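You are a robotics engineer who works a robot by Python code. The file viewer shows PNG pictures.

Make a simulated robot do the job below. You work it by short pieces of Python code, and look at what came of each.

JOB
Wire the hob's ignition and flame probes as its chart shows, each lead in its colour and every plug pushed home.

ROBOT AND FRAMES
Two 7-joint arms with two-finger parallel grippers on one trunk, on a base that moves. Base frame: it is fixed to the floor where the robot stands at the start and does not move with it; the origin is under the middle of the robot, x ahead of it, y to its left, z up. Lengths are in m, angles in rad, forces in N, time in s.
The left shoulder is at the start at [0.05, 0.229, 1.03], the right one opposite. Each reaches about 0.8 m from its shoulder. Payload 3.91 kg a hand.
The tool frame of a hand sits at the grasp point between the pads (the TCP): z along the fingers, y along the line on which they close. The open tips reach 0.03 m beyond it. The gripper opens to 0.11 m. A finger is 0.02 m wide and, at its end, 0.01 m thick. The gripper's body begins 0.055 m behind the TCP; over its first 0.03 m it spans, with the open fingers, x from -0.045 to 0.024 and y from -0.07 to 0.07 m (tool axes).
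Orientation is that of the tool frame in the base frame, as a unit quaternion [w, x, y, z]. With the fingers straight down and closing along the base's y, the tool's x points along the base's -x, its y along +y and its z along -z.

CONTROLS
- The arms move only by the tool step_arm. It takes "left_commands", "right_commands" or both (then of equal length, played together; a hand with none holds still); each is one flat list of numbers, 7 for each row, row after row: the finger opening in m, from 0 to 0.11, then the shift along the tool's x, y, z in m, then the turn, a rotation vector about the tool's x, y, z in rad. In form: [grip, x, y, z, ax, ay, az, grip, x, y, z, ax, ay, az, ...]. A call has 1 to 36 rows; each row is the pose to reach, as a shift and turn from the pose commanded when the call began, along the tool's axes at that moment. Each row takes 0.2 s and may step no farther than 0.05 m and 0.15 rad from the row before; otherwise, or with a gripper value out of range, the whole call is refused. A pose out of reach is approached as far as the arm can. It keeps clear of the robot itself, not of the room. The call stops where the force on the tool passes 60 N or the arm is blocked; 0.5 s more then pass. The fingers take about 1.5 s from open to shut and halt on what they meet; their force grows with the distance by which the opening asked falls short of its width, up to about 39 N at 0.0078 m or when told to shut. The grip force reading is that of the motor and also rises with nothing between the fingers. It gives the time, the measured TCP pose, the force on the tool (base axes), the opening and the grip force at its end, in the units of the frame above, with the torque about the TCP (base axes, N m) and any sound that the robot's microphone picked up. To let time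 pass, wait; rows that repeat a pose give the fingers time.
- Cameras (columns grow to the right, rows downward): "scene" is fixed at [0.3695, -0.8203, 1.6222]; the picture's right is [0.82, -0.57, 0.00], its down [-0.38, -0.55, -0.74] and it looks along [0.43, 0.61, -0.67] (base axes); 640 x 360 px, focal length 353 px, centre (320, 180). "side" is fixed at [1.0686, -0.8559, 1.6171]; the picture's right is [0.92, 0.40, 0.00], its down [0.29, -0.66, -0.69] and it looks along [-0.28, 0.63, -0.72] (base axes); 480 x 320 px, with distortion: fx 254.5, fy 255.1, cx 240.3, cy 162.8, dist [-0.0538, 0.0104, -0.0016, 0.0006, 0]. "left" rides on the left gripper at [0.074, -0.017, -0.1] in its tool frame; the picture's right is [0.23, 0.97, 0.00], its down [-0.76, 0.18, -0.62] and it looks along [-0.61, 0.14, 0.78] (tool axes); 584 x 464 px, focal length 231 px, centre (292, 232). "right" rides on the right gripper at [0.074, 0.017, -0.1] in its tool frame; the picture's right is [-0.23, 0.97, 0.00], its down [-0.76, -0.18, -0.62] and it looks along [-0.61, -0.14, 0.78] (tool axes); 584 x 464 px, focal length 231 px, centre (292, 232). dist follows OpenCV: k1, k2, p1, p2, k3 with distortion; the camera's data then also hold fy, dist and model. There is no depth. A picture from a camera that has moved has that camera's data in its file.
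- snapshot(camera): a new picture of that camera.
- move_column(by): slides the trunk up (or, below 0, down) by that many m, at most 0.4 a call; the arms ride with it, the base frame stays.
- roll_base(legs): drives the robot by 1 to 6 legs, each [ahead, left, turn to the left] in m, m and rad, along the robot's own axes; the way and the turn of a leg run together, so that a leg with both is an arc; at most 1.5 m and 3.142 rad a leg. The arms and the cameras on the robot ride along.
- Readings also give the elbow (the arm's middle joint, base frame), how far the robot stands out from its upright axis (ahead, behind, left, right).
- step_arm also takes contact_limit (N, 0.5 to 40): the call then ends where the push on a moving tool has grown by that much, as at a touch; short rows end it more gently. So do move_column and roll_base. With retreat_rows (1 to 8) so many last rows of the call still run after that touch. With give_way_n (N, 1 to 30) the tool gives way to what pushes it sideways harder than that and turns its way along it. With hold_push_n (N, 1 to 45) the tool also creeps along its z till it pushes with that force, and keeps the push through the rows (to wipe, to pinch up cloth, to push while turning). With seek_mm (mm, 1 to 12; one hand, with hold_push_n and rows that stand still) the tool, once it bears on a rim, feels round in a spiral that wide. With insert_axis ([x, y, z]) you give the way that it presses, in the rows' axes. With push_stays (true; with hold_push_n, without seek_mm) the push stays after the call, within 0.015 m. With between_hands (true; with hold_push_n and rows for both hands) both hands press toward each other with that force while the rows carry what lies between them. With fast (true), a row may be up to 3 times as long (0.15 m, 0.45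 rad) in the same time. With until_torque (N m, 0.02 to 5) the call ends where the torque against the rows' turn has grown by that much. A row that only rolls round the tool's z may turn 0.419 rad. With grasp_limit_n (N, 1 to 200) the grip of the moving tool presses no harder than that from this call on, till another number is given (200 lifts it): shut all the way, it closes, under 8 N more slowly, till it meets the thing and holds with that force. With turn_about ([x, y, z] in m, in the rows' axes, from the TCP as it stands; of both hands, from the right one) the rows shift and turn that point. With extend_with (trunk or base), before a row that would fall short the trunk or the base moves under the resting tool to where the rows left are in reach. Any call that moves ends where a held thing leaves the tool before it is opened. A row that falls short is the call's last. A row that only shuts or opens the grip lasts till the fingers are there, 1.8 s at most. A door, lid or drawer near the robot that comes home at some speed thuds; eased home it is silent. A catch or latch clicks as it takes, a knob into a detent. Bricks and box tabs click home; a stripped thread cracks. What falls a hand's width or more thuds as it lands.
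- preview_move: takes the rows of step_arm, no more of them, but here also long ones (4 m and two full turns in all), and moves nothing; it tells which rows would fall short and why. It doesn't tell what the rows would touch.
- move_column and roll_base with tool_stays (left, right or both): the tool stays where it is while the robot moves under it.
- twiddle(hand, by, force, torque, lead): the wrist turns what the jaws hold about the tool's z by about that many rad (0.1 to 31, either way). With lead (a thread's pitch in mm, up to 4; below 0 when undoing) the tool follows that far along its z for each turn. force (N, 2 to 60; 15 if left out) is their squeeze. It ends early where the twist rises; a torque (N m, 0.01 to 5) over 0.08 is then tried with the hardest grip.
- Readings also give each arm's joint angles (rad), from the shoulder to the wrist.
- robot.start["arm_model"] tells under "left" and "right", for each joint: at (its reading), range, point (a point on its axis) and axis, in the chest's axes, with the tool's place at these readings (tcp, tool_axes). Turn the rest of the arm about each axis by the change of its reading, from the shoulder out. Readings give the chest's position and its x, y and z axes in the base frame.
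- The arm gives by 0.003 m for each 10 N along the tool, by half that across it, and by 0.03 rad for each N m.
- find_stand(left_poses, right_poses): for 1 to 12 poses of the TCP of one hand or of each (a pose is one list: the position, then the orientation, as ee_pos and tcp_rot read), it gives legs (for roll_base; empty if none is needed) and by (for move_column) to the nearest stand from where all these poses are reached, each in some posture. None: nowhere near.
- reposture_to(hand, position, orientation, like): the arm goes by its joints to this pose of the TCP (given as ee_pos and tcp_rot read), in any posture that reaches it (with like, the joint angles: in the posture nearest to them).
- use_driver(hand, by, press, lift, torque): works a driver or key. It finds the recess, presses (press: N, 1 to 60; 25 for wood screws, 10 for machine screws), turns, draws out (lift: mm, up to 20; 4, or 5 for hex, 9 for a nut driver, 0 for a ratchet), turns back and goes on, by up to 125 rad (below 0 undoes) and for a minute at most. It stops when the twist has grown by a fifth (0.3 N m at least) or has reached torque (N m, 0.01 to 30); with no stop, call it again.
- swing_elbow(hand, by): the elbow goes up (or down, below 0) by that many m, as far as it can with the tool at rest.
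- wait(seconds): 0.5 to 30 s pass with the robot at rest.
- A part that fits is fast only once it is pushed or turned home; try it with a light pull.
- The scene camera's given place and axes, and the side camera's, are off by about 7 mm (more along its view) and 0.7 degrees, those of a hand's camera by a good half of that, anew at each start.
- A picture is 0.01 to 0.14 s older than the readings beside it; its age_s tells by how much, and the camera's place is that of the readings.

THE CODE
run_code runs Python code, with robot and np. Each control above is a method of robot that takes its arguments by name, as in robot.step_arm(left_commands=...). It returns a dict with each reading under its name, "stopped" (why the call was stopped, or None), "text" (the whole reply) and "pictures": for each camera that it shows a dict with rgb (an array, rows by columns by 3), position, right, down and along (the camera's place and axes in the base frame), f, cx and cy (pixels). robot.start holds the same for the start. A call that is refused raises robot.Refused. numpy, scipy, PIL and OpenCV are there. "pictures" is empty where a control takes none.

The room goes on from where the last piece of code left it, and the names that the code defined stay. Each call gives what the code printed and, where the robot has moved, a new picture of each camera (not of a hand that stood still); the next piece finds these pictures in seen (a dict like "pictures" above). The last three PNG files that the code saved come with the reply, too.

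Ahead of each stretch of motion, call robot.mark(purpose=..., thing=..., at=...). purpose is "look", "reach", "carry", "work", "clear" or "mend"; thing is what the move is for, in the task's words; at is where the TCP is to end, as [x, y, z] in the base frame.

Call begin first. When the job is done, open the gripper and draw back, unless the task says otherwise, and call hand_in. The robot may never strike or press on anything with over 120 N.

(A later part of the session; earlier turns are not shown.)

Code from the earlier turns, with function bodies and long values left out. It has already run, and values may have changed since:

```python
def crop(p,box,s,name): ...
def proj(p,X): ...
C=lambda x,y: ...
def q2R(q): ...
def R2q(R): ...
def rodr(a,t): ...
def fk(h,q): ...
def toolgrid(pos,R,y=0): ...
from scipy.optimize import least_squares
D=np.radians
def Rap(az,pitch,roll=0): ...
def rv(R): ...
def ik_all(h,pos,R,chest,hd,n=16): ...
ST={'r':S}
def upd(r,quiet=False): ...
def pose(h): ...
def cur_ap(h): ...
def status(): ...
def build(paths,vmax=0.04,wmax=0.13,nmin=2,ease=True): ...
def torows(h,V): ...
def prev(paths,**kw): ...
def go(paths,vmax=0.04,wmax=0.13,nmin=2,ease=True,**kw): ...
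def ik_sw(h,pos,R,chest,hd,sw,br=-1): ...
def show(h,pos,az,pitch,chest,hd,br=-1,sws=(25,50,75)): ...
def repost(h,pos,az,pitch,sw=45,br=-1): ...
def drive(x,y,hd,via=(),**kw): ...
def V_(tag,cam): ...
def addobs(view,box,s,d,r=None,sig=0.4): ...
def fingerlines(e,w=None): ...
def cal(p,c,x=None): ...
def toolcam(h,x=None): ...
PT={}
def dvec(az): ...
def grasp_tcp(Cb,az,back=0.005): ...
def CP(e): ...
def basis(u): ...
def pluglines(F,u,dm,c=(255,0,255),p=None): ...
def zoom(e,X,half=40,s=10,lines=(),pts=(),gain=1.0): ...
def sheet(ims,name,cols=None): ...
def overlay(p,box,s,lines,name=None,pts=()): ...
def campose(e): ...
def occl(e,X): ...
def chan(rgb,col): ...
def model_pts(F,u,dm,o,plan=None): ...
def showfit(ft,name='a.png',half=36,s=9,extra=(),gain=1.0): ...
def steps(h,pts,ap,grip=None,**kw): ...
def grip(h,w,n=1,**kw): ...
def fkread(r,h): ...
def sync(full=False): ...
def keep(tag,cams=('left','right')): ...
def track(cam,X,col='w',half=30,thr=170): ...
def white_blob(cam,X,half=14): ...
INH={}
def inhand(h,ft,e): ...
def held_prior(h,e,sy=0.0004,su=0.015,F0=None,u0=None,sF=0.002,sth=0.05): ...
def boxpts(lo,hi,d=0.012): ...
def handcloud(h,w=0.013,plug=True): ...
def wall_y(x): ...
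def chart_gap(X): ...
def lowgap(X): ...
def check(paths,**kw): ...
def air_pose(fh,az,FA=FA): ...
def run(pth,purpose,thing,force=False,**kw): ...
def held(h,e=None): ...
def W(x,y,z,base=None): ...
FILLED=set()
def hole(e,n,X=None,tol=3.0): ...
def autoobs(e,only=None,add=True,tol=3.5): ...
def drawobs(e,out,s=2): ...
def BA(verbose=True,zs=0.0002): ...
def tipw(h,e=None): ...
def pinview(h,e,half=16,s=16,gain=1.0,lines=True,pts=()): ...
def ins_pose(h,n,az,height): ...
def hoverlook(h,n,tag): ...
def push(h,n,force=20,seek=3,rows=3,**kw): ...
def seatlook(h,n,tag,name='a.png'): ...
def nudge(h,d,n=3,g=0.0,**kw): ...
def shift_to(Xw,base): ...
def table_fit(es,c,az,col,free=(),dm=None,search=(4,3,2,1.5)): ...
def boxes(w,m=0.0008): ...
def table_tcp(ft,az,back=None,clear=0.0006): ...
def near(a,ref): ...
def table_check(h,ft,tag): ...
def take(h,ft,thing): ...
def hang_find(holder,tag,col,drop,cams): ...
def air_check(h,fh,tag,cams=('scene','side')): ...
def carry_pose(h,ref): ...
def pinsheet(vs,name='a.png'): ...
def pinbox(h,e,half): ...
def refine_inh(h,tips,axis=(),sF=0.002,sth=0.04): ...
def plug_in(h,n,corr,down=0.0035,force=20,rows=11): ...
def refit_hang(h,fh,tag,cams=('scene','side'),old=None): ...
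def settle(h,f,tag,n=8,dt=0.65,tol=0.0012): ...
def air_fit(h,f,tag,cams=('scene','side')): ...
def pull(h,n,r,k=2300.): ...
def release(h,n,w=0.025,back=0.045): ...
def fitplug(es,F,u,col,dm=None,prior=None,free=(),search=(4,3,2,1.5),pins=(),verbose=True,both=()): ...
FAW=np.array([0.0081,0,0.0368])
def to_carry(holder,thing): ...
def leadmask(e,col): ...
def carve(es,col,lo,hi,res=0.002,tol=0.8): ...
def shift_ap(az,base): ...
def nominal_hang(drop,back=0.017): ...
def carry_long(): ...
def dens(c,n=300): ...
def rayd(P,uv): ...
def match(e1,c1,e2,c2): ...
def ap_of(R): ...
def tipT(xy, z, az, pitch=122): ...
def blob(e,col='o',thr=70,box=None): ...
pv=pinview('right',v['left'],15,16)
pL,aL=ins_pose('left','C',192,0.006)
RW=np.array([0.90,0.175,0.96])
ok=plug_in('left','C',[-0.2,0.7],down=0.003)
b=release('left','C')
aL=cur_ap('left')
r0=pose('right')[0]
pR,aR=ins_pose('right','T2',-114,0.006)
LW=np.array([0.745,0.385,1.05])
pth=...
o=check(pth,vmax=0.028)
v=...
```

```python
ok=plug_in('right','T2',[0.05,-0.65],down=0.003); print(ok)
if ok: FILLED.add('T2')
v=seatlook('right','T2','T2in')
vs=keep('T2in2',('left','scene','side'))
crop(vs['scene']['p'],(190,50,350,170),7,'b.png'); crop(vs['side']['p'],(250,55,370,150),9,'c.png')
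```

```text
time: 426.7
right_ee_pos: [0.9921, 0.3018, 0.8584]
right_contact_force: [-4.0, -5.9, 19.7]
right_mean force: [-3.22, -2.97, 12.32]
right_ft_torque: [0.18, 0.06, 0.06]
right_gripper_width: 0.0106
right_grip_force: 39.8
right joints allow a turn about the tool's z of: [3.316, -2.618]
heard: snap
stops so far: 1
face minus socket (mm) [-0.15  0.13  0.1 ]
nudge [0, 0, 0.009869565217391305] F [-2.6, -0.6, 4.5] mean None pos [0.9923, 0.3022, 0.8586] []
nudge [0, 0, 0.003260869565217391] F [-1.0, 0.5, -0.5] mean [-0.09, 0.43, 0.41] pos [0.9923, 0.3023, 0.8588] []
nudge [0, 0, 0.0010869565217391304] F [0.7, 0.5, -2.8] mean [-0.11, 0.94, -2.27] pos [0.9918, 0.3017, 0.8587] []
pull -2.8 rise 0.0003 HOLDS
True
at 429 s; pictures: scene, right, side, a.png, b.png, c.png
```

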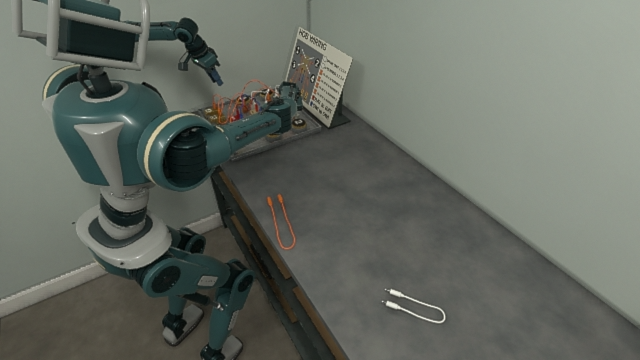

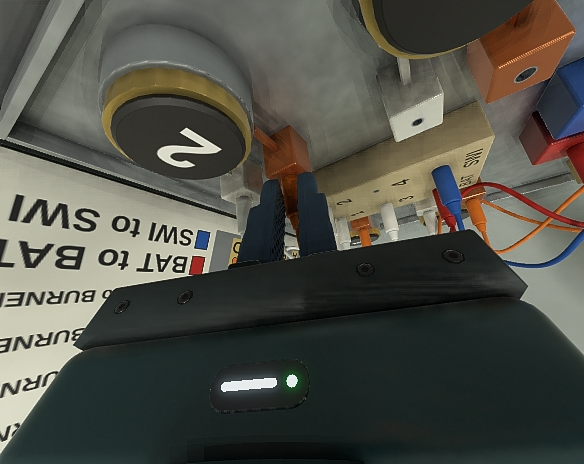

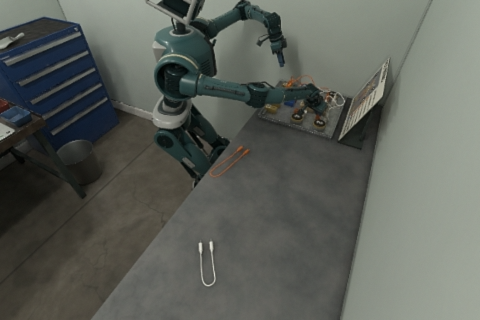

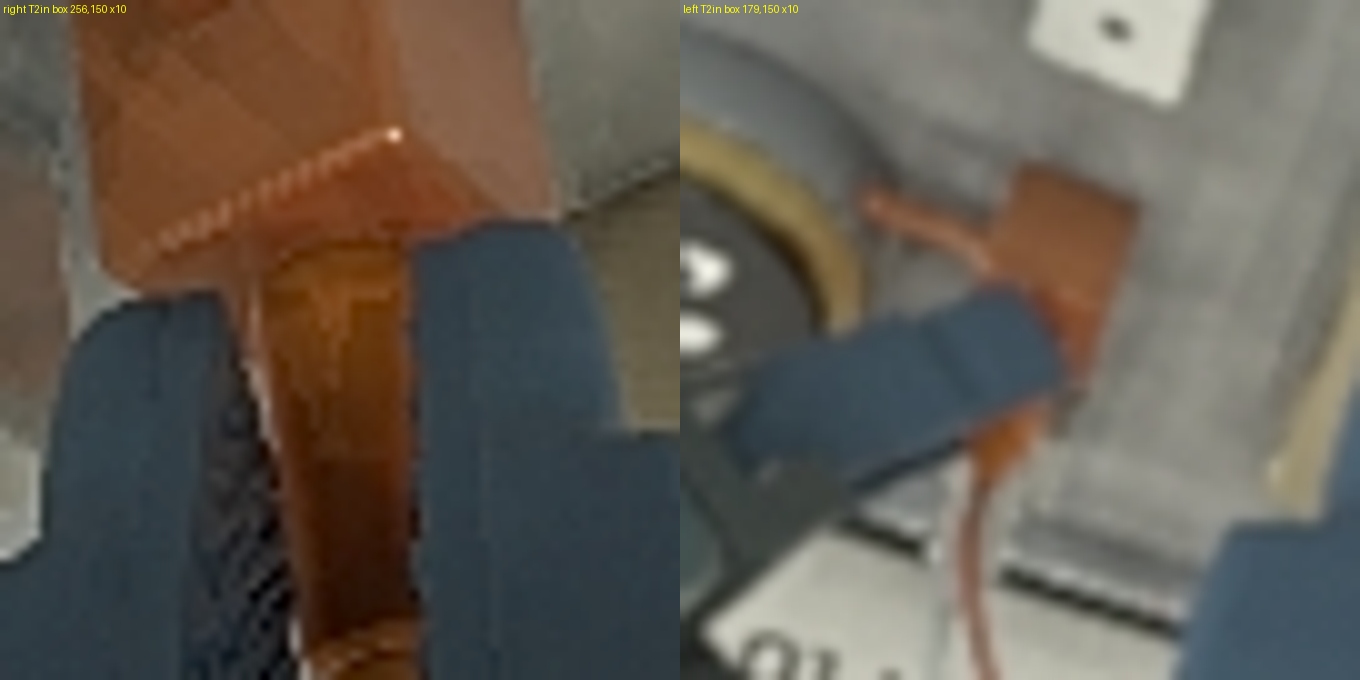

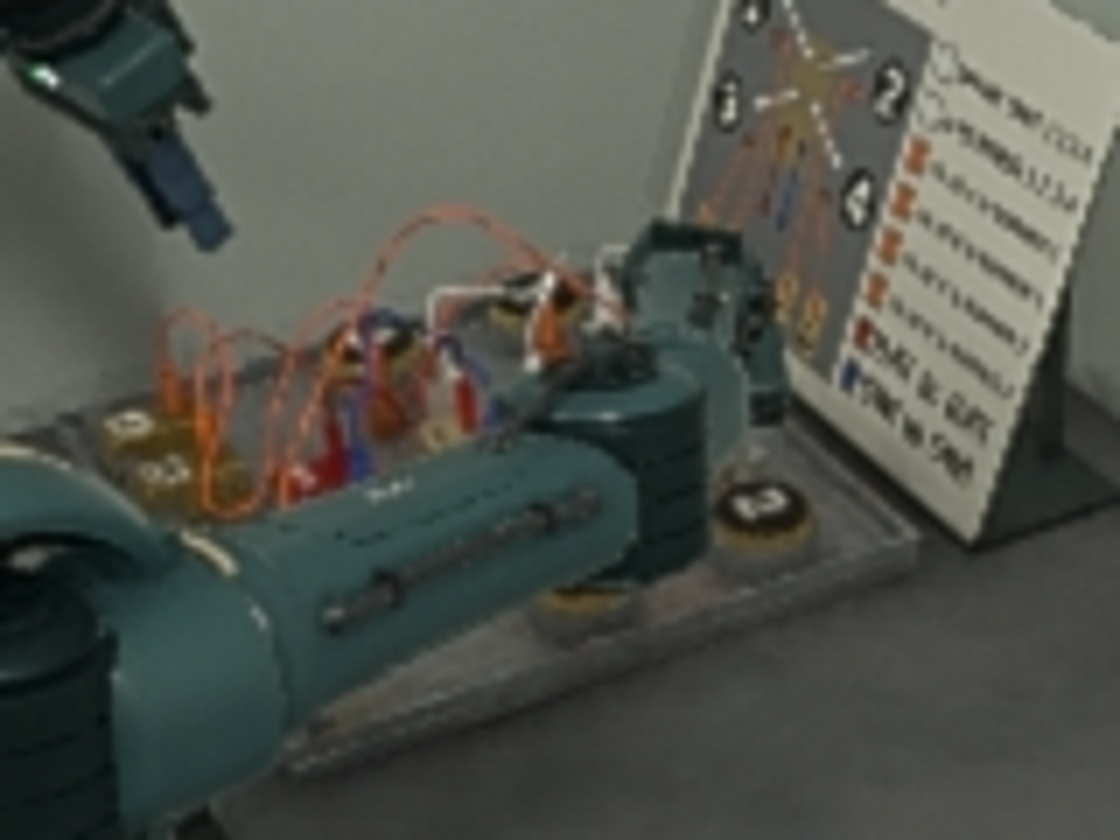

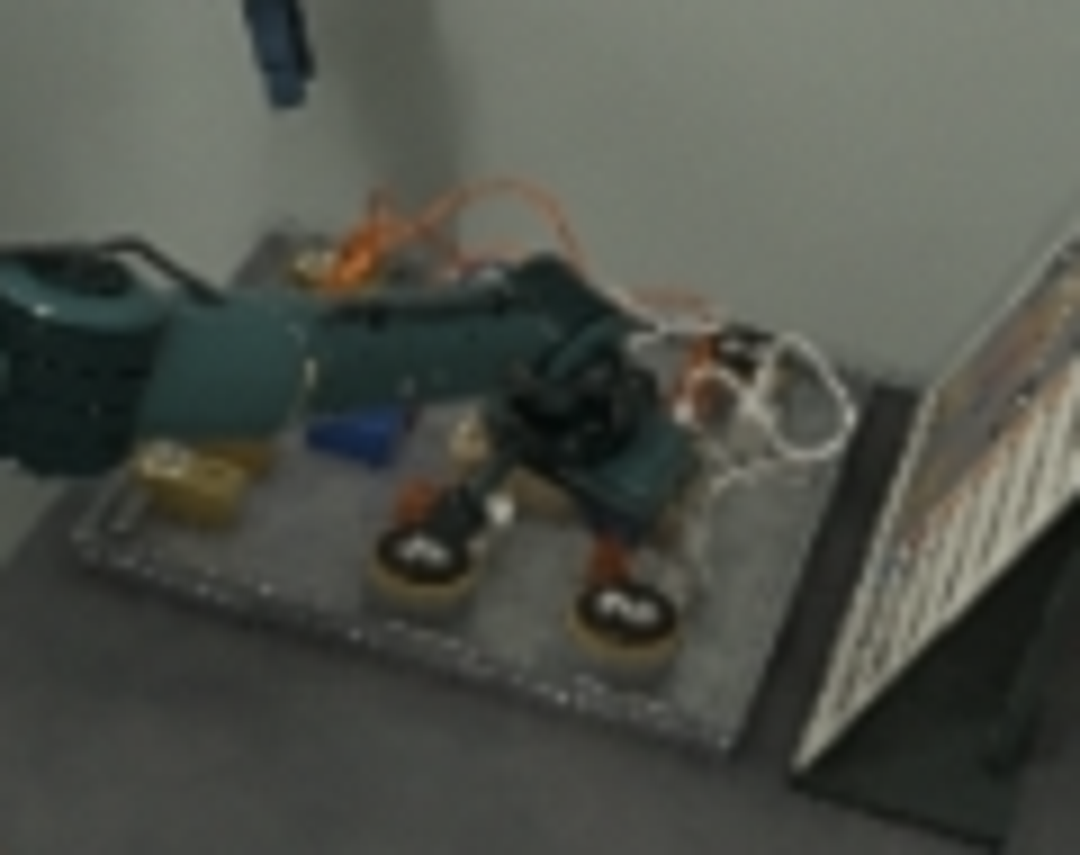

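```python
B=(0.33,-0.50,24); azw=-236
pre=grasp_tcp([*PT['w4a'][:2],0.786],azw)+[0,0,0.17]-0.04*dvec(azw)
show('right',pre,azw,35,(B[0],B[1],1.13),B[2]); show('right',grasp_tcp([*PT['w4a'][:2],0.786],azw),azw,35,(B[0],B[1],1.13),B[2])
pr=shift_to(pre,B); ar=shift_ap(azw,B); print(pr,ar)
b=release('right','T2',back=0.05); aR=cur_ap('right')
pth={'right':[(b,aR[:2],0.025),(b+[-0.006,-0.045,0.045],(-118,122),0.027),(np.array([0.96,0.15,1.0]),(-135,112),0.027)]}
r=run(pth,'clear','plug in flame probe 2')
v=keep('T2out',('left','right','scene','side'))
crop(v['scene']['p'],(190,50,350,170),7,'b.png'); crop(v['side']['p'],(250,55,370,150),9,'c.png')
```

```text
right [ 0.8513 -0.5855  0.9754] -236 35 L=0.472 sw 25 err 0.008 [ 0.6   0.68 -0.02  1.51  1.77 -2.01  1.94] [ 0.69 -0.78  0.93]
right [ 0.8513 -0.5855  0.9754] -236 35 L=0.472 sw 50 err 0.000 [ 0.65  0.89 -0.29  1.51  1.97 -1.82  1.87] [ 0.69 -0.85  0.98]
right [ 0.8513 -0.5855  0.9754] -236 35 L=0.472 sw 75 err 0.000 [ 0.95  1.14 -0.87  1.51  2.27 -1.56  1.71] [ 0.69 -0.89  1.06]
right [ 0.8289 -0.5523  0.8054] -236 35 L=0.496 sw 25 err 0.000 [ 0.36  0.44  0.04  1.38  1.39 -1.92  1.57] [ 0.63 -0.76  0.87]
right [ 0.8289 -0.5523  0.8054] -236 35 L=0.496 sw 50 err 0.000 [ 0.4   0.7  -0.33  1.38  1.72 -1.64  1.57] [ 0.65 -0.82  0.92]
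right [ 0.8289 -0.5523  0.8054] -236 35 L=0.496 sw 75 err 0.000 [ 0.62  0.93 -0.83  1.38  2.06 -1.38  1.48] [ 0.68 -0.86  0.98]
[ 0.8729 -0.0564  0.9754] -240.00377294993427
opened 0.0246 [-0.1, -1.0, 0.2]
min hand-hand 0.176 (row 1) wall 0.242 chart 0.145 low 0.013 | plug span max 0.311 end 0.311
8 rows: every row is in reach
left [0.7464 0.3848 1.0511] ap [190.4 109.9  -0.2] w 0.0266 gf 0.0 F [0.1, -0.8, 0.7] q [ 1.86  0.83 -1.62  1.95  1.52 -1.45  0.97] elb [0.454 0.568 1.202]
right [0.9591 0.1498 0.9997] ap [-135.2  111.9   -0.1] w 0.0273 gf 0.0 F [-0.5, 0.4, -0.1] q [ 1.83  0.52 -1.85  1.42  1.65 -1.12  0.48] elb [ 0.786 -0.172  1.203]
t 431.6 base [0.3588, 0.0653, 0.349] chest [0.3573, 0.062, 1.1373] out [0.623, 0.295, 0.504, 0.435]
at 432 s; pictures: scene, right, side, b.png, c.png
```

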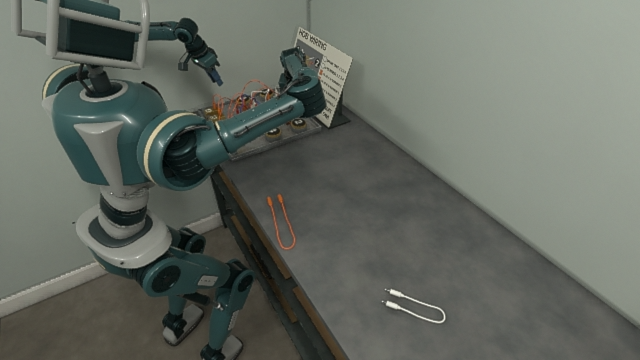

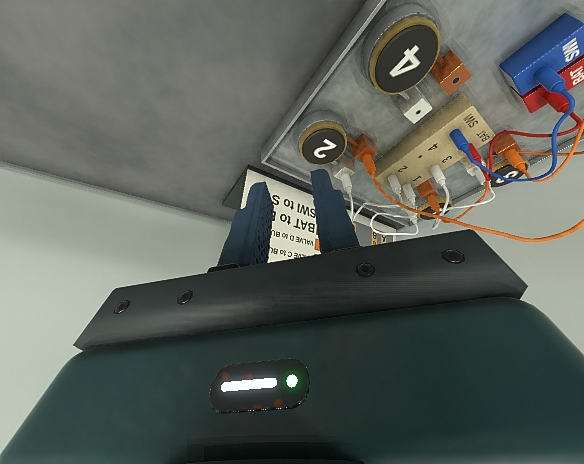

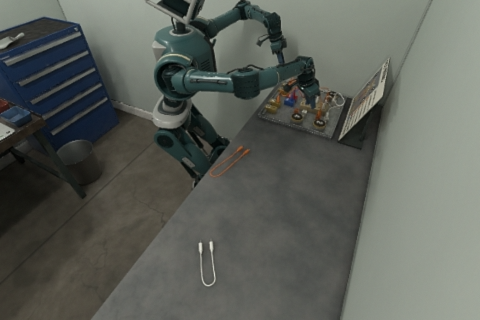

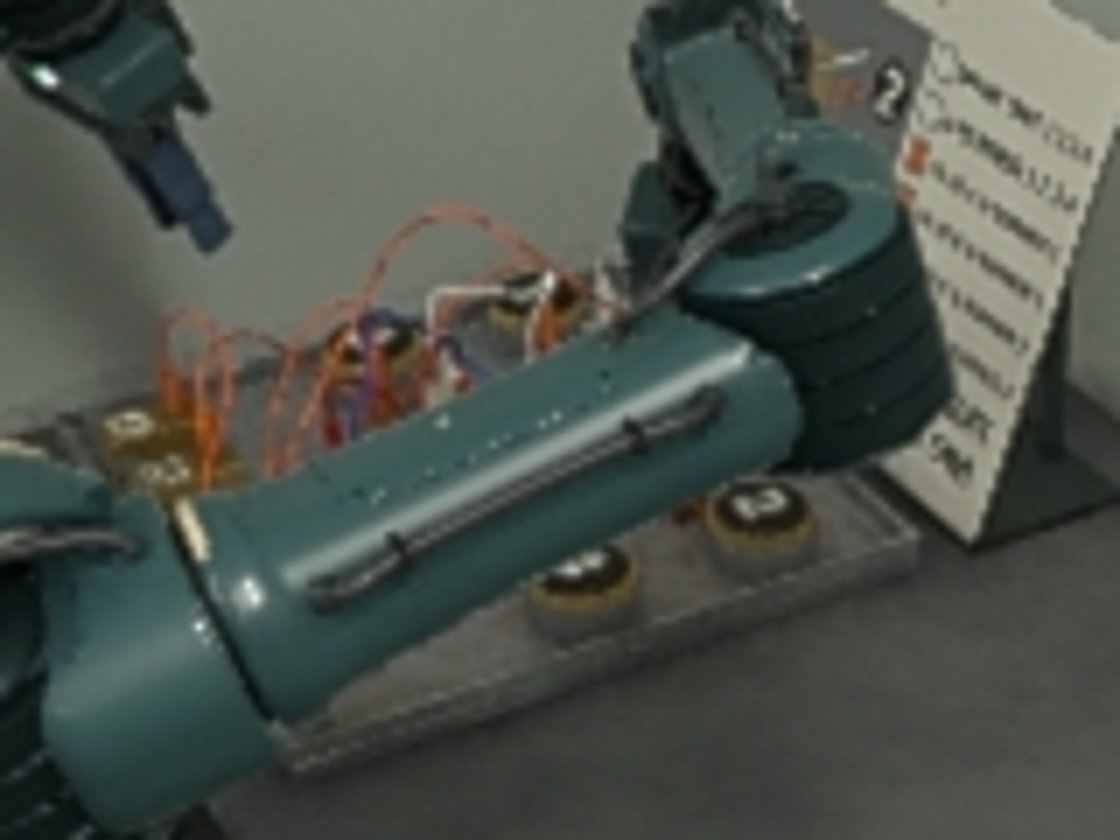

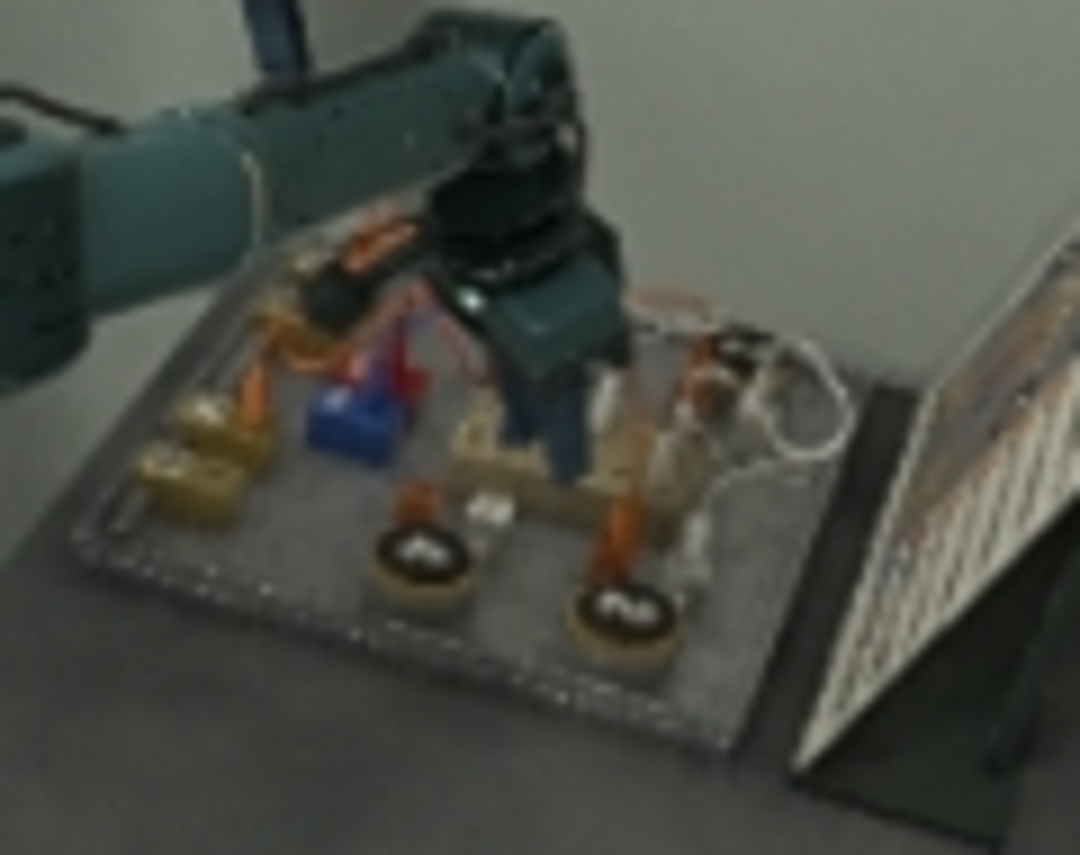

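```python
cRi=np.array([(372,178),(380,190),(395,201),(420,211),(450,219),(480,228),(510,236),(535,239),(560,235),(583,223)],float)
cSc=np.array([(280,480),(300,410),(335,340),(370,290),(390,245),(420,218),(452,208),(490,225),(530,252),(575,280),(615,305)])/7.+[190,50]
cSi=np.array([(420,225),(460,192),(505,180),(545,200),(575,255)])/9.+[250,55]
cLe=np.array([(270,62),(266,90),(262,120),(260,150),(259,175)],float)
views=[(V_('T2out','right'),cRi),(V_('T2out','scene'),cSc),(V_('T2in2','side'),cSi),(V_('T2hover','left'),cLe[1:])]
from scipy.interpolate import CubicSpline
P0=PT['C']+[0,0,0.037]; P1=PT['T2']+[0,0,0.037]; tk=np.linspace(0,1,8); tt=np.linspace(0,1,200)
init=np.array([P0+(P1-P0)*t+np.sin(np.pi*t)**0.7*np.array([0,0.06,0.10]) for t in tk[1:-1]])
def curve(z): return CubicSpline(tk,np.vstack([P0,z.reshape(-1,3),P1]),bc_type=((1,[0,0,0.35]),(1,[0,0,-0.35])))(tt)
def f(z):
    C_=curve(z); r=[]
    for e,c in views:
        uv=proj(CP(e),C_); d=np.linalg.norm(c[:,None]-uv[None],axis=2); i=np.clip(d.argmin(1),1,198); t=uv[i+1]-uv[i-1]; t/=np.linalg.norm(t,axis=1,keepdims=True)
        q=c-uv[i]; r+=list((q[:,0]*t[:,1]-q[:,1]*t[:,0])/(1.5 if e['cam'] in('left','right') else 0.5))
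    s=np.linalg.norm(np.diff(C_[::10],axis=0),axis=1); r+=list((s-s.mean())/0.003); r+=list((np.diff(C_[::10],2,axis=0)/0.006).ravel())
    return r
s=least_squares(f,init.ravel(),x_scale=0.01); ARCH=curve(s.x); print(np.round(ARCH[::10],3)); print('len',np.linalg.norm(np.diff(ARCH,axis=0),axis=1).sum(),np.round(s.fun[:30],1))
for n in ('S4','E4','T4','D'):
    d=np.linalg.norm(ARCH[:,:2]-PT[n][:2],axis=1); print(n,'nearest horizontally',round(d.min(),3),'at z',round(ARCH[d.argmin(),2],3))
```

```text
[[0.764 0.354 0.861]
 [0.766 0.355 0.88 ]
 [0.773 0.358 0.899]
 [0.783 0.362 0.916]
 [0.798 0.366 0.929]
 [0.814 0.371 0.94 ]
 [0.829 0.377 0.952]
 [0.844 0.384 0.966]
 [0.858 0.389 0.978]
 [0.874 0.393 0.987]
 [0.89  0.392 0.991]
 [0.906 0.388 0.989]
 [0.92  0.38  0.982]
 [0.933 0.368 0.97 ]
 [0.946 0.356 0.957]
 [0.959 0.347 0.944]
 [0.973 0.339 0.931]
 [0.985 0.333 0.916]
 [0.994 0.326 0.898]
 [0.999 0.322 0.878]]
len 0.394460033411666 [ 1.1  0.8 -0.4 -0.8 -0.3 -0.3 -0.5 -0.1  0.  -0.6  1.4 -0.5  1.2 -1.2 -0.1  0.3  1.2 -0.2 -0.1  1.   1.1 -0.7  0.9  1.  -0.3 -0.2  0.4 -0.3 -0.
  0.1]
S4 nearest horizontally 0.038 at z 0.967
E4 nearest horizontally 0.039 at z 0.955
T4 nearest horizontally 0.066 at z 0.979
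D nearest horizontally 0.065 at z 0.861
at 432 s; pictures: none, as the robot has not moved
```

```python
hd=np.degrees(ST['r']['robot x, y, heading'][2]); pl=W(0.413,-0.104,1.0); p0=pose('right')[0]; l0=pose('left')[0]
pth={'right':[((p0+pr)/2+[0.01,0,0.02],(-188,76),0.027),(pr,(ar,35),0.027)],
     'left':[((l0+pl)/2+[0,0,0.012],(182,116),0.031),(pl,(153+hd,123),0.033)]}
o=check(pth)
if o[:,0].min()>0.05:
    r=run(pth,'reach','white lead for burner 4')
    if r is not None and not r['stopped']:
        robot.mark(purpose='reach',thing='white lead for burner 4',at=list(map(float,pre)))
        r=drive(*B); print(r['stopped']); sync(); status()
        v=keep('w4pre',('left','right','scene','side'))
        ft=table_fit([v['left']],PT['w4a'],124,'w',search=(6,4,3,2,1.5)); ims=showfit(ft,None,40,8)
        sheet(ims+[zoom(v['right'],PT['w4a'],40,8,pluglines(ft['F'],ft['u'],ft['dm'],p=CP(v['right'])))],'a.png')
```

```text
min hand-hand 0.120 (row 19) wall 0.247 chart 0.285 low 0.167 | plug span max 0.309 end 0.185
min hand-hand 0.120 (row 19) wall 0.247 chart 0.285 low 0.167 | plug span max 0.309 end 0.185
20 rows: every row is in reach
left [0.7818 0.1078 0.9989] ap [173.4 122.9   0.1] w 0.0324 gf 0.1 F [-0.3, -0.4, -1.1] q [ 1.76  0.1  -1.67  1.87  1.16 -1.3   1.4 ] elb [0.608 0.411 1.196]
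right [ 0.873  -0.0562  0.9748] ap [-239.9   35.    -0.2] w 0.0273 gf 0.0 F [-0.3, 0.4, 0.2] q [ 1.65  1.18 -1.86  1.5   2.6  -1.35  1.47] elb [ 0.706 -0.355  1.144]
t 436.1 base [0.3589, 0.0653, 0.349] chest [0.3581, 0.0616, 1.1407] out [0.517, 0.295, 0.298, 0.568]
drove [[-0.239, -0.513, 0.07]] -> [0.3312, -0.5098, 0.42] in 5.0 s
None
left [ 0.752  -0.4314  0.9991] ap [177.1 123.1  -0.1] w 0.0324 gf 0.1 F [0.1, 0.6, 0.2] q [ 1.76  0.1  -1.67  1.87  1.15 -1.3   1.4 ] elb [ 0.558 -0.138  1.196]
right [ 0.8555 -0.5885  0.9755] ap [-235.8   35.1   -0.1] w 0.0273 gf 0.1 F [0.1, -0.6, -0.6] q [ 1.65  1.18 -1.86  1.49  2.6  -1.35  1.47] elb [ 0.71  -0.896  1.145]
t 441.1 base [0.3312, -0.5098, 0.42] chest [0.3319, -0.5085, 1.1393] out [0.517, 0.295, 0.298, 0.569]
fit F [ 0.8082 -0.5238  0.7865] u [-0.5285  0.8489 -0.0004] n [39] rms 0.15 sd mm [0.3  0.19 0.4 ] deg [0.4 0.6] {}
az 121.90314533693524
at 441 s; pictures: scene, right, left, side, a.png
```

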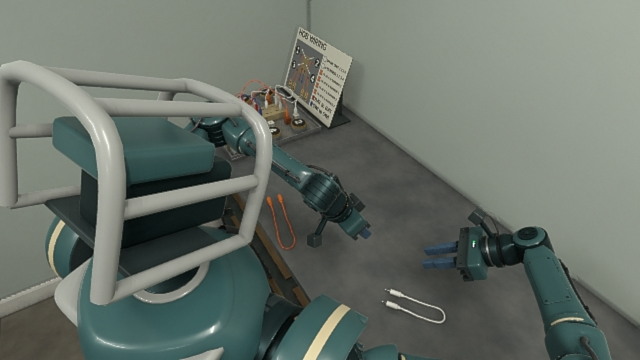

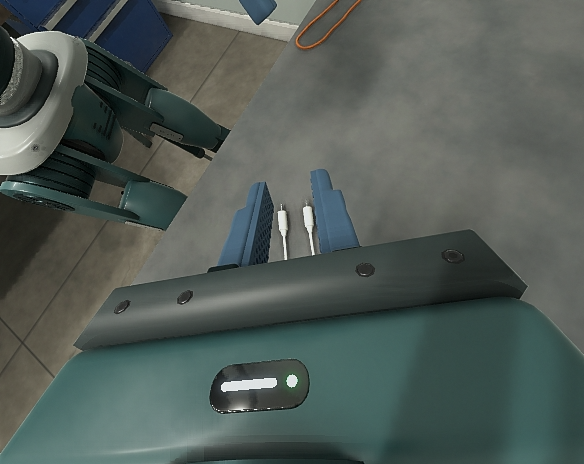

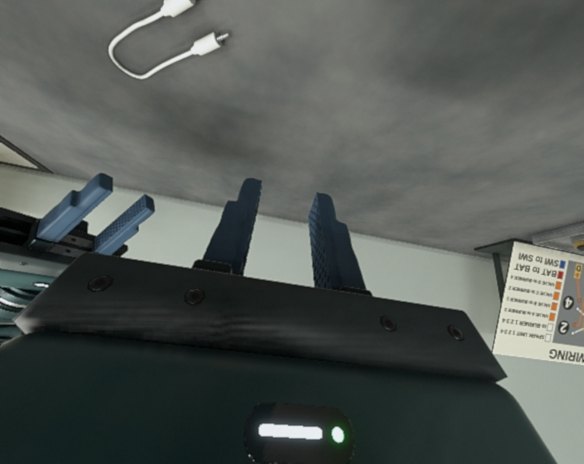

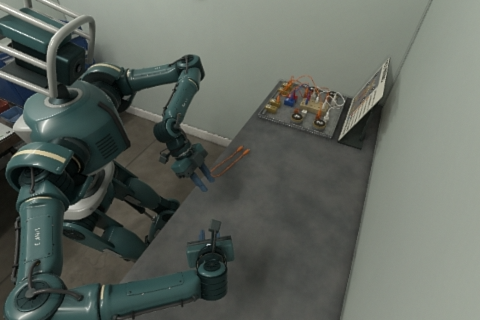

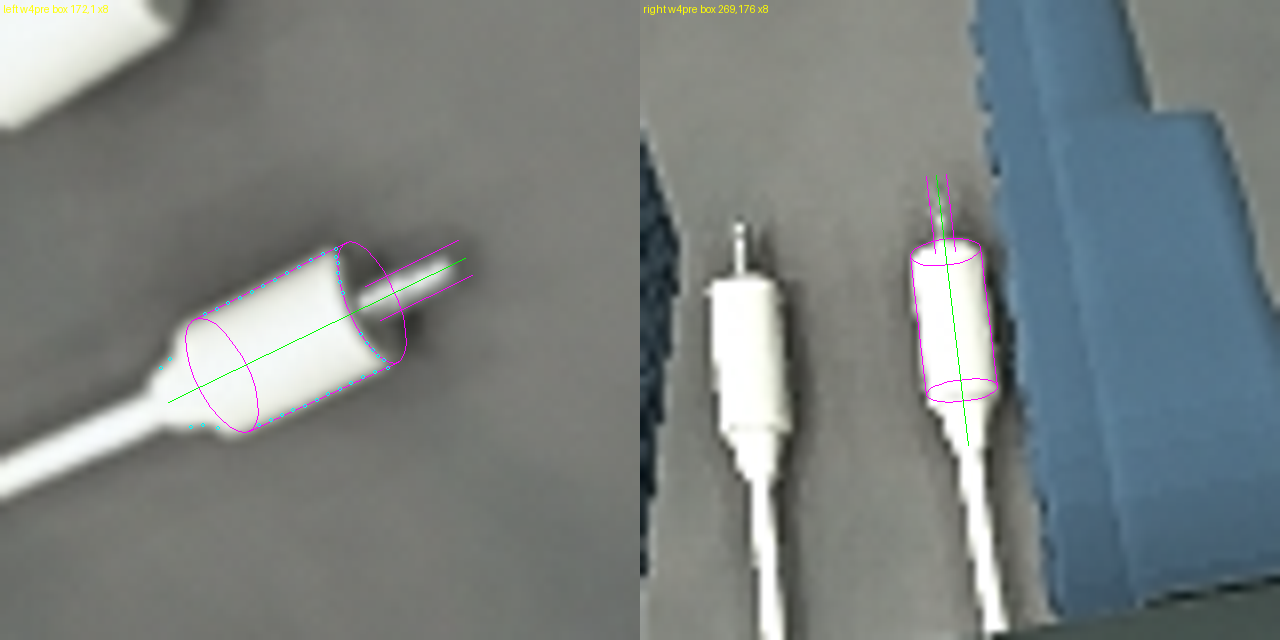

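```python
ft=table_fit([v['right']],ft['F']-0.013*ft['u'],ft['az'],'w')
azw=near(ft['az'],-236); tgt=table_tcp(ft,azw,back=0.018,clear=0.0012); print(tgt,azw)
r=run({'right':[(tgt+[0,0,0.04]-0.004*dvec(azw),(azw,35),0.027),(tgt,(azw,35),0.027)]},'reach','white lead for burner 4, first plug',vmax=0.03)
v,f2=table_check('right',ft,'w4down')
```

```text
fit F [ 0.8087 -0.5246  0.7865] u [-0.523   0.8523 -0.0002] n [42] rms 0.19 sd mm [0.23 0.22 0.4 ] deg [0.6 0.6] {}
az 121.53565385354176
[ 0.8268 -0.5542  0.8069] -238.46434614645824
min hand-hand 0.114 (row 1) wall 1.056 chart 9.000 low 0.000 | plug span max 0.252 end 0.252
8 rows: every row is in reach
left [ 0.7519 -0.4308  0.9983] ap [177. 123.  -0.] w 0.0324 gf 0.1 F [0.3, 0.4, 0.4] q [ 1.75  0.1  -1.68  1.87  1.15 -1.3   1.4 ] elb [ 0.558 -0.138  1.196]
right [ 0.8256 -0.5539  0.8056] ap [-238.3   35.1   -0.1] w 0.0273 gf 0.0 F [-0.1, -0.4, 0.1] q [ 1.17  1.03 -1.74  1.4   2.57 -1.05  1.24] elb [ 0.725 -0.862  1.069]
t 443.1 base [0.3311, -0.5098, 0.42] chest [0.333, -0.5089, 1.1418] out [0.501, 0.295, 0.298, 0.546]
fit F [ 0.8087 -0.5247  0.7864] u [-0.5289  0.8487  0.0009] n [42] rms 0.19 sd mm [0.19 0.2  0.39] deg [0.3 0.6] {}
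az 121.92791636036827
right in hand F [ 3.3994  0.3799 38.8001] u [ 0.5747 -0.0043  0.8184] theta 35.1 tip [12.0196  0.3157 51.0756]
s 33.7 t -19.5 corner z 0.7805094624536045
at 443 s; pictures: scene, right, side, a.png
```

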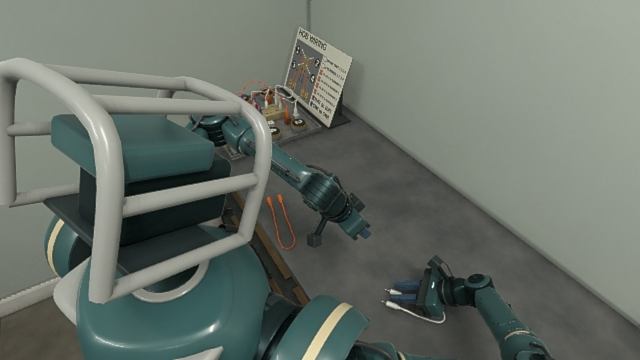

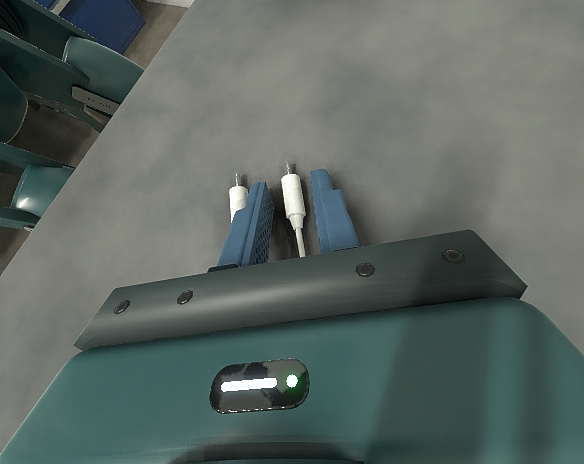

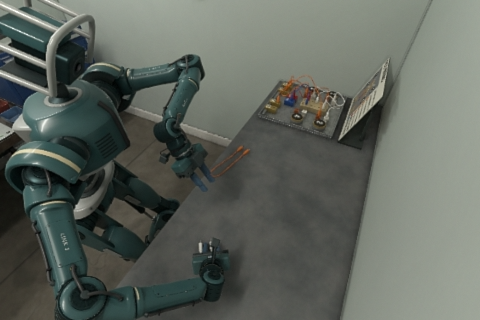

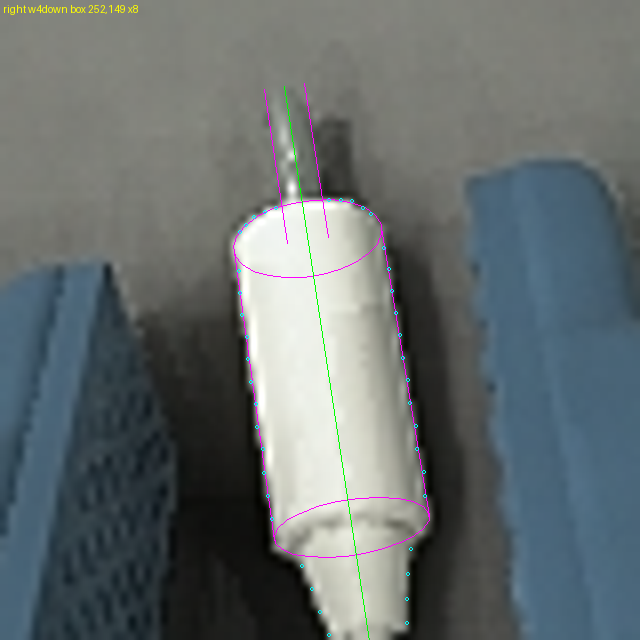

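```python
take('right',f2,'white lead for burner 4, first plug')
p0=pose('right')[0]; H=W(0.525,-0.17,1.18); print(H)
pth={'right':[(p0+[0.003,0.0,0.06],(azw,36),0),(p0+0.55*(H-p0)*[1,1,0]+[0.01,0,0.2],(-244,41),0),(H,(-249,45),0)]}
o=check(pth,vmax=0.03)
if o[:,0].min()>0.04:
    r=run(pth,'carry','white lead, lifted so that its other plug hangs',vmax=0.03)
    upd(robot.wait(seconds=3)); sync()
    v,fh=hang_find('right','w4hang','w',0.247,('left','scene','side'))
```

```text
grip 0.0104 38.7 [0.1, 0.3, 0.1] INH (array([0.0034, 0.    , 0.0388]), array([0.5747, 0.    , 0.8184]))
[ 0.8798 -0.451   1.18  ]
min hand-hand 0.062 (row 7) wall 1.056 chart 9.000 low 0.009 | plug span max 0.245 end 0.196
min hand-hand 0.062 (row 7) wall 1.056 chart 9.000 low 0.009 | plug span max 0.245 end 0.196
16 rows: every row is in reach
left [ 0.7518 -0.431   0.9986] ap [177. 123.  -0.] w 0.0324 gf 0.1 F [-0.3, 0.1, 1.0] q [ 1.76  0.11 -1.67  1.87  1.15 -1.3   1.4 ] elb [ 0.555 -0.14   1.196]
right [ 0.8819 -0.4516  1.181 ] ap [-249.4   44.8   -0. ] w 0.0104 gf 38.7 F [-0.1, -1.2, 0.5] q [ 1.96  0.81 -1.63  1.34  2.42 -1.38  2.21] elb [ 0.751 -0.804  1.226]
t 447.3 base [0.3311, -0.5099, 0.42] chest [0.3323, -0.5088, 1.1393] out [0.579, 0.295, 0.298, 0.502]
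coarse [ 0.8866 -0.5012  0.9345] rel [-0.012 -0.003  0.001] 163.76321411132812
fit F [ 0.8846 -0.4989  0.9186] u [-0.1049  0.0271 -0.9941] n [17, 42, 35] rms 0.40 sd mm [0.53 0.22 0.26] deg [0.8 1.4] {}
at 451 s; pictures: scene, right, side, a.png
```

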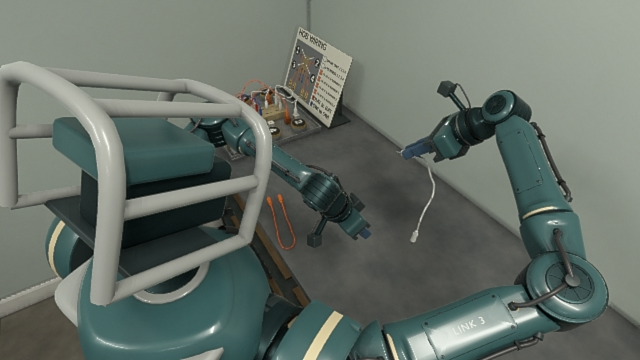

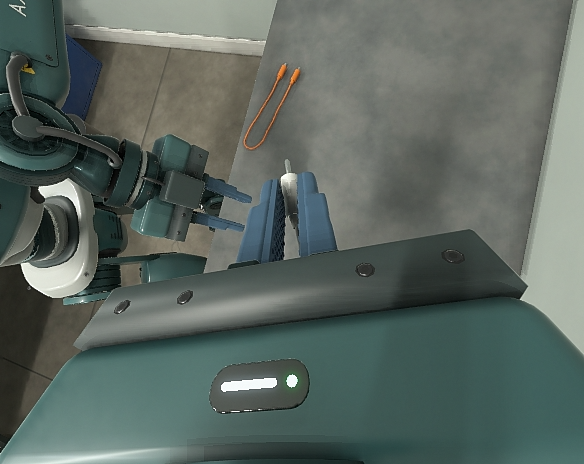

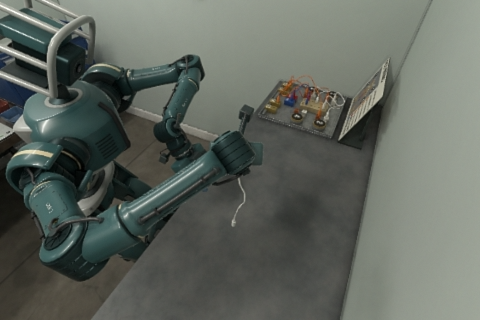

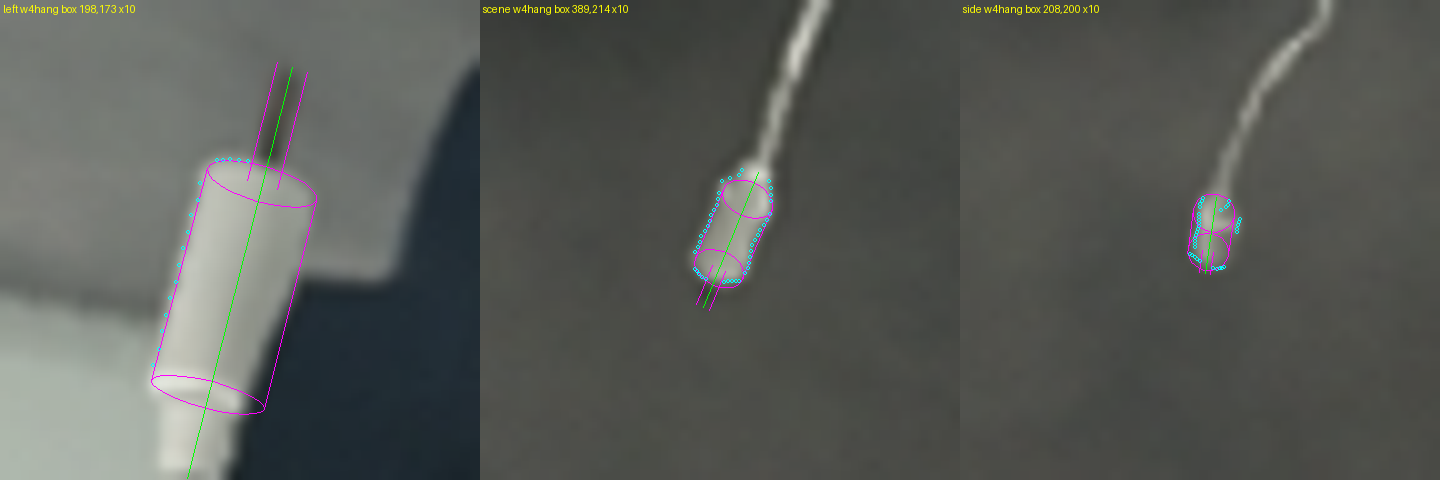

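```python
v,fh=settle('left',fh,'w4hang2',n=6); eh=v['left']; esc=v['scene']; esd=v['side']
azl=173; tg0,pt0=air_pose(fh,azl,FAW); pt=float(np.clip(pt0,122,128)); GW=FAW-0.018*np.array([np.sin(D(35)),0,np.cos(D(35))])
tg=fh['F']-0.018*fh['u']-Rap(azl,pt)@GW; print(pt0,pt,tg)
pth={'left':[(tg+0.055*dvec(azl)+[0,0,0.004],(azl,pt),0.033),(tg,(azl,pt),0.033)]}
o=check(pth,vmax=0.03)
if o[:,0].min()>0.03:
    r=run(pth,'reach','white lead, hanging plug',vmax=0.03)
    v,g=air_fit('left',fh,'w4air')
```

```text
451.6 [ 0.8863 -0.4981  0.9184] [-0.084   0.0381 -0.9957] step 2.0
452.3 [ 0.8865 -0.4981  0.9183] [-0.0779  0.0395 -0.9962] step 0.2
120.28771705946403 122.0 [ 0.8744 -0.4972  0.9538]
min hand-hand 0.040 (row 7) wall 1.061 chart 9.000 low 0.142 | plug span max 0.212 end 0.212
min hand-hand 0.040 (row 7) wall 1.061 chart 9.000 low 0.142 | plug span max 0.212 end 0.212
8 rows: every row is in reach
left [ 0.8734 -0.4969  0.9545] ap [173.  122.1  -0.1] w 0.0324 gf 0.0 F [0.2, 0.0, 0.0] q [ 1.6  -0.26 -1.7   1.16  1.19 -1.12  1.  ] elb [ 0.594 -0.249  1.148]
right [ 0.8817 -0.4513  1.1814] ap [-249.4   44.6   -0.2] w 0.0104 gf 39.3 F [-0.6, 0.4, -0.4] q [ 1.96  0.81 -1.63  1.34  2.42 -1.37  2.21] elb [ 0.749 -0.802  1.23 ]
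t 454.4 base [0.3311, -0.5098, 0.42] chest [0.3322, -0.5076, 1.1404] out [0.578, 0.295, 0.295, 0.502]
fit F [ 0.8865 -0.4993  0.9194] u [-0.0783  0.0109 -0.9969] n [30] rms 0.45 sd mm [0.1  0.13 0.21] deg [0.3 0.2] {'r': np.float64(0.00486), 'c0': np.float64(0.00379), 'c1': np.float64(0.0018)}
left in hand F [ 7.497  -0.7922 36.3758] u [ 0.5961 -0.0001  0.8029] theta 36.6 tip [16.4382 -0.7934 48.4197]
moved [-0.  -1.3  1.1]
at 454 s; pictures: scene, left, side, a.png
```

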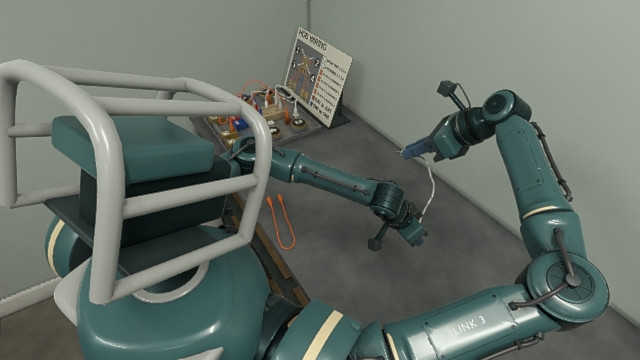

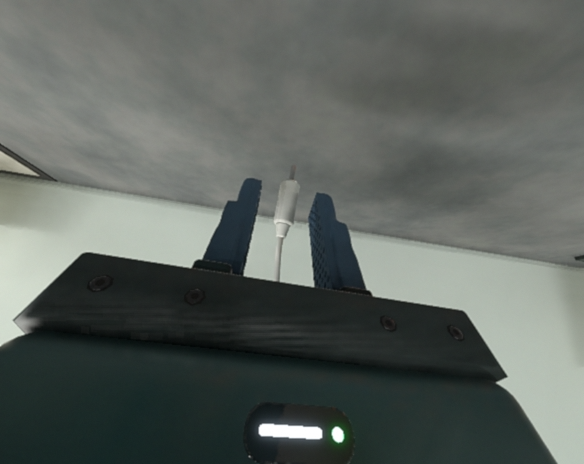

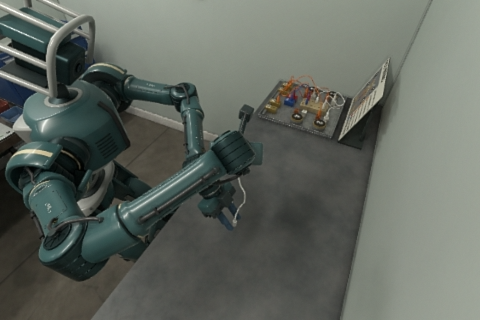

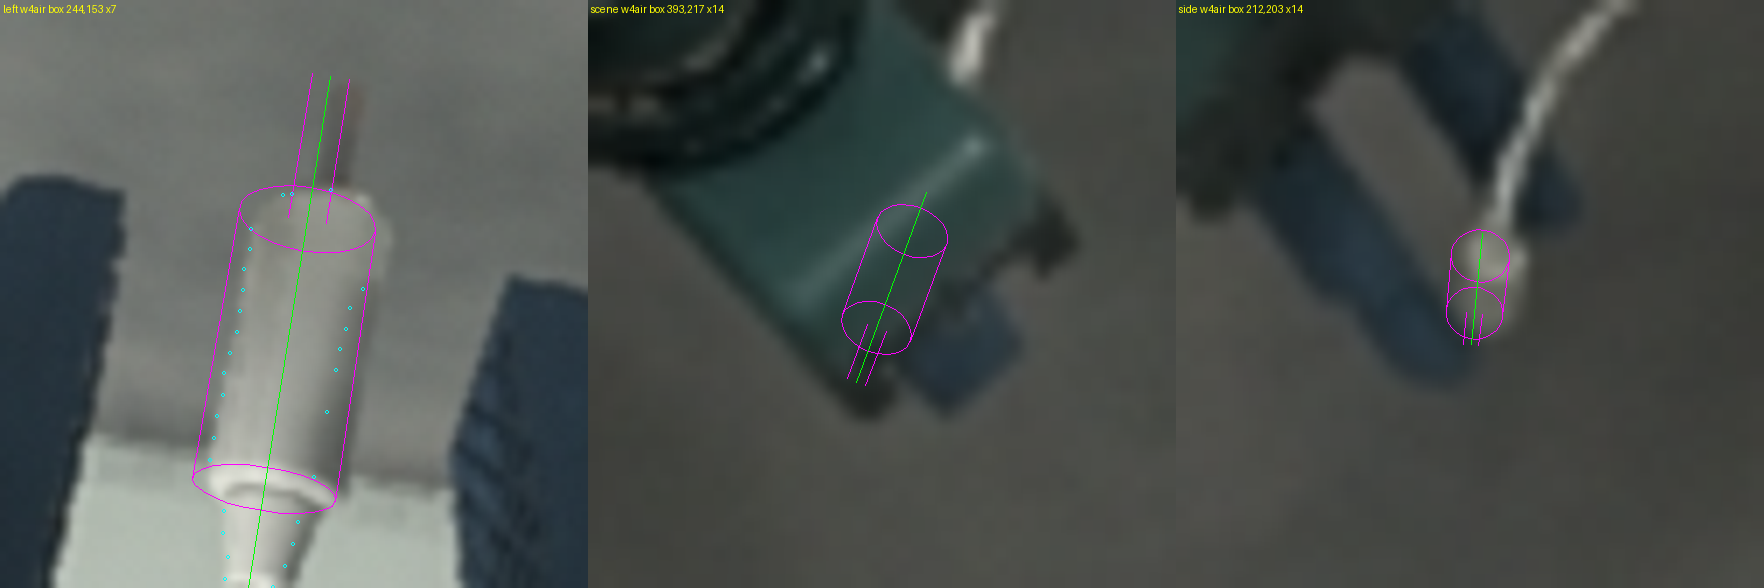

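```python
gg=dict(fh); gg['F']=fh['F']+[0.0007,0,0.0003]; inhand('left',gg,v['left'])
take('left',gg,'white lead, hanging plug')
B=(0.366,0.105,21); hd=np.degrees(ST['r']['robot x, y, heading'][2])
pl,pr=pose('left')[0],pose('right')[0]; al,ar=cur_ap('left'),cur_ap('right')
ptL=90+np.degrees(np.arctan2(INH['left'][1][0],INH['left'][1][2]))
WL=np.array([0.905,0.295,1.02]); WR=np.array([0.972,0.135,1.05])
CL=shift_to(WL,B); CR=shift_to(WR,B); azL=shift_ap(203,B); azR=shift_ap(-107,B); print(CL,CR,azL,azR)
f=dvec(hd); lft=dvec(hd+90)
pth={'left':[(pl+0.25*(CL-pl)+[0,0,-0.008],(al[0]+0.3*(azL-al[0]),124),0),(pl+0.62*(CL-pl),(al[0]+0.7*(azL-al[0]),ptL),0),(CL,(azL,ptL),0)],
     'right':[(pr+0.018*f-0.05*lft+[0,0,-0.025],(ar[0]+0.31*(azR-ar[0]),68),0),(pr+0.045*f-0.045*lft+[0,0,-0.08],(ar[0]+0.7*(azR-ar[0]),105),0),(CR,(azR,125),0)]}
o=check(pth); print(np.round(o[:,[0,4]].T,3)); prev(pth)
```

```text
left in hand F [ 7.4362  0.5362 37.3311] u [0.5983 0.0283 0.8007] theta 36.8 tip [16.4114  0.9609 49.3422]
grip 0.0107 39.4 [-0.7, 0.0, 0.0] INH (array([0.0074, 0.    , 0.0373]), array([0.5986, 0.    , 0.8011]))
[ 0.8592 -0.2913  1.02  ] [ 0.9346 -0.4474  1.05  ] 206.06422739549458 -103.93577260450542
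min hand-hand 0.041 (row 0) wall 0.925 chart 9.000 low 0.124 | plug span max 0.210 end 0.161
[[0.041 0.044 0.045 0.048 0.051 0.056 0.055 0.053 0.054 0.056 0.061 0.065 0.058 0.049 0.046 0.046 0.056 0.061 0.056 0.058 0.061 0.063 0.072 0.081
  0.086]
 [0.21  0.206 0.201 0.197 0.194 0.191 0.189 0.187 0.185 0.182 0.179 0.175 0.171 0.168 0.164 0.161 0.158 0.156 0.155 0.154 0.154 0.155 0.158 0.16
  0.161]]
25 rows: every row is in reach
at 455 s; pictures: scene, left, side
```

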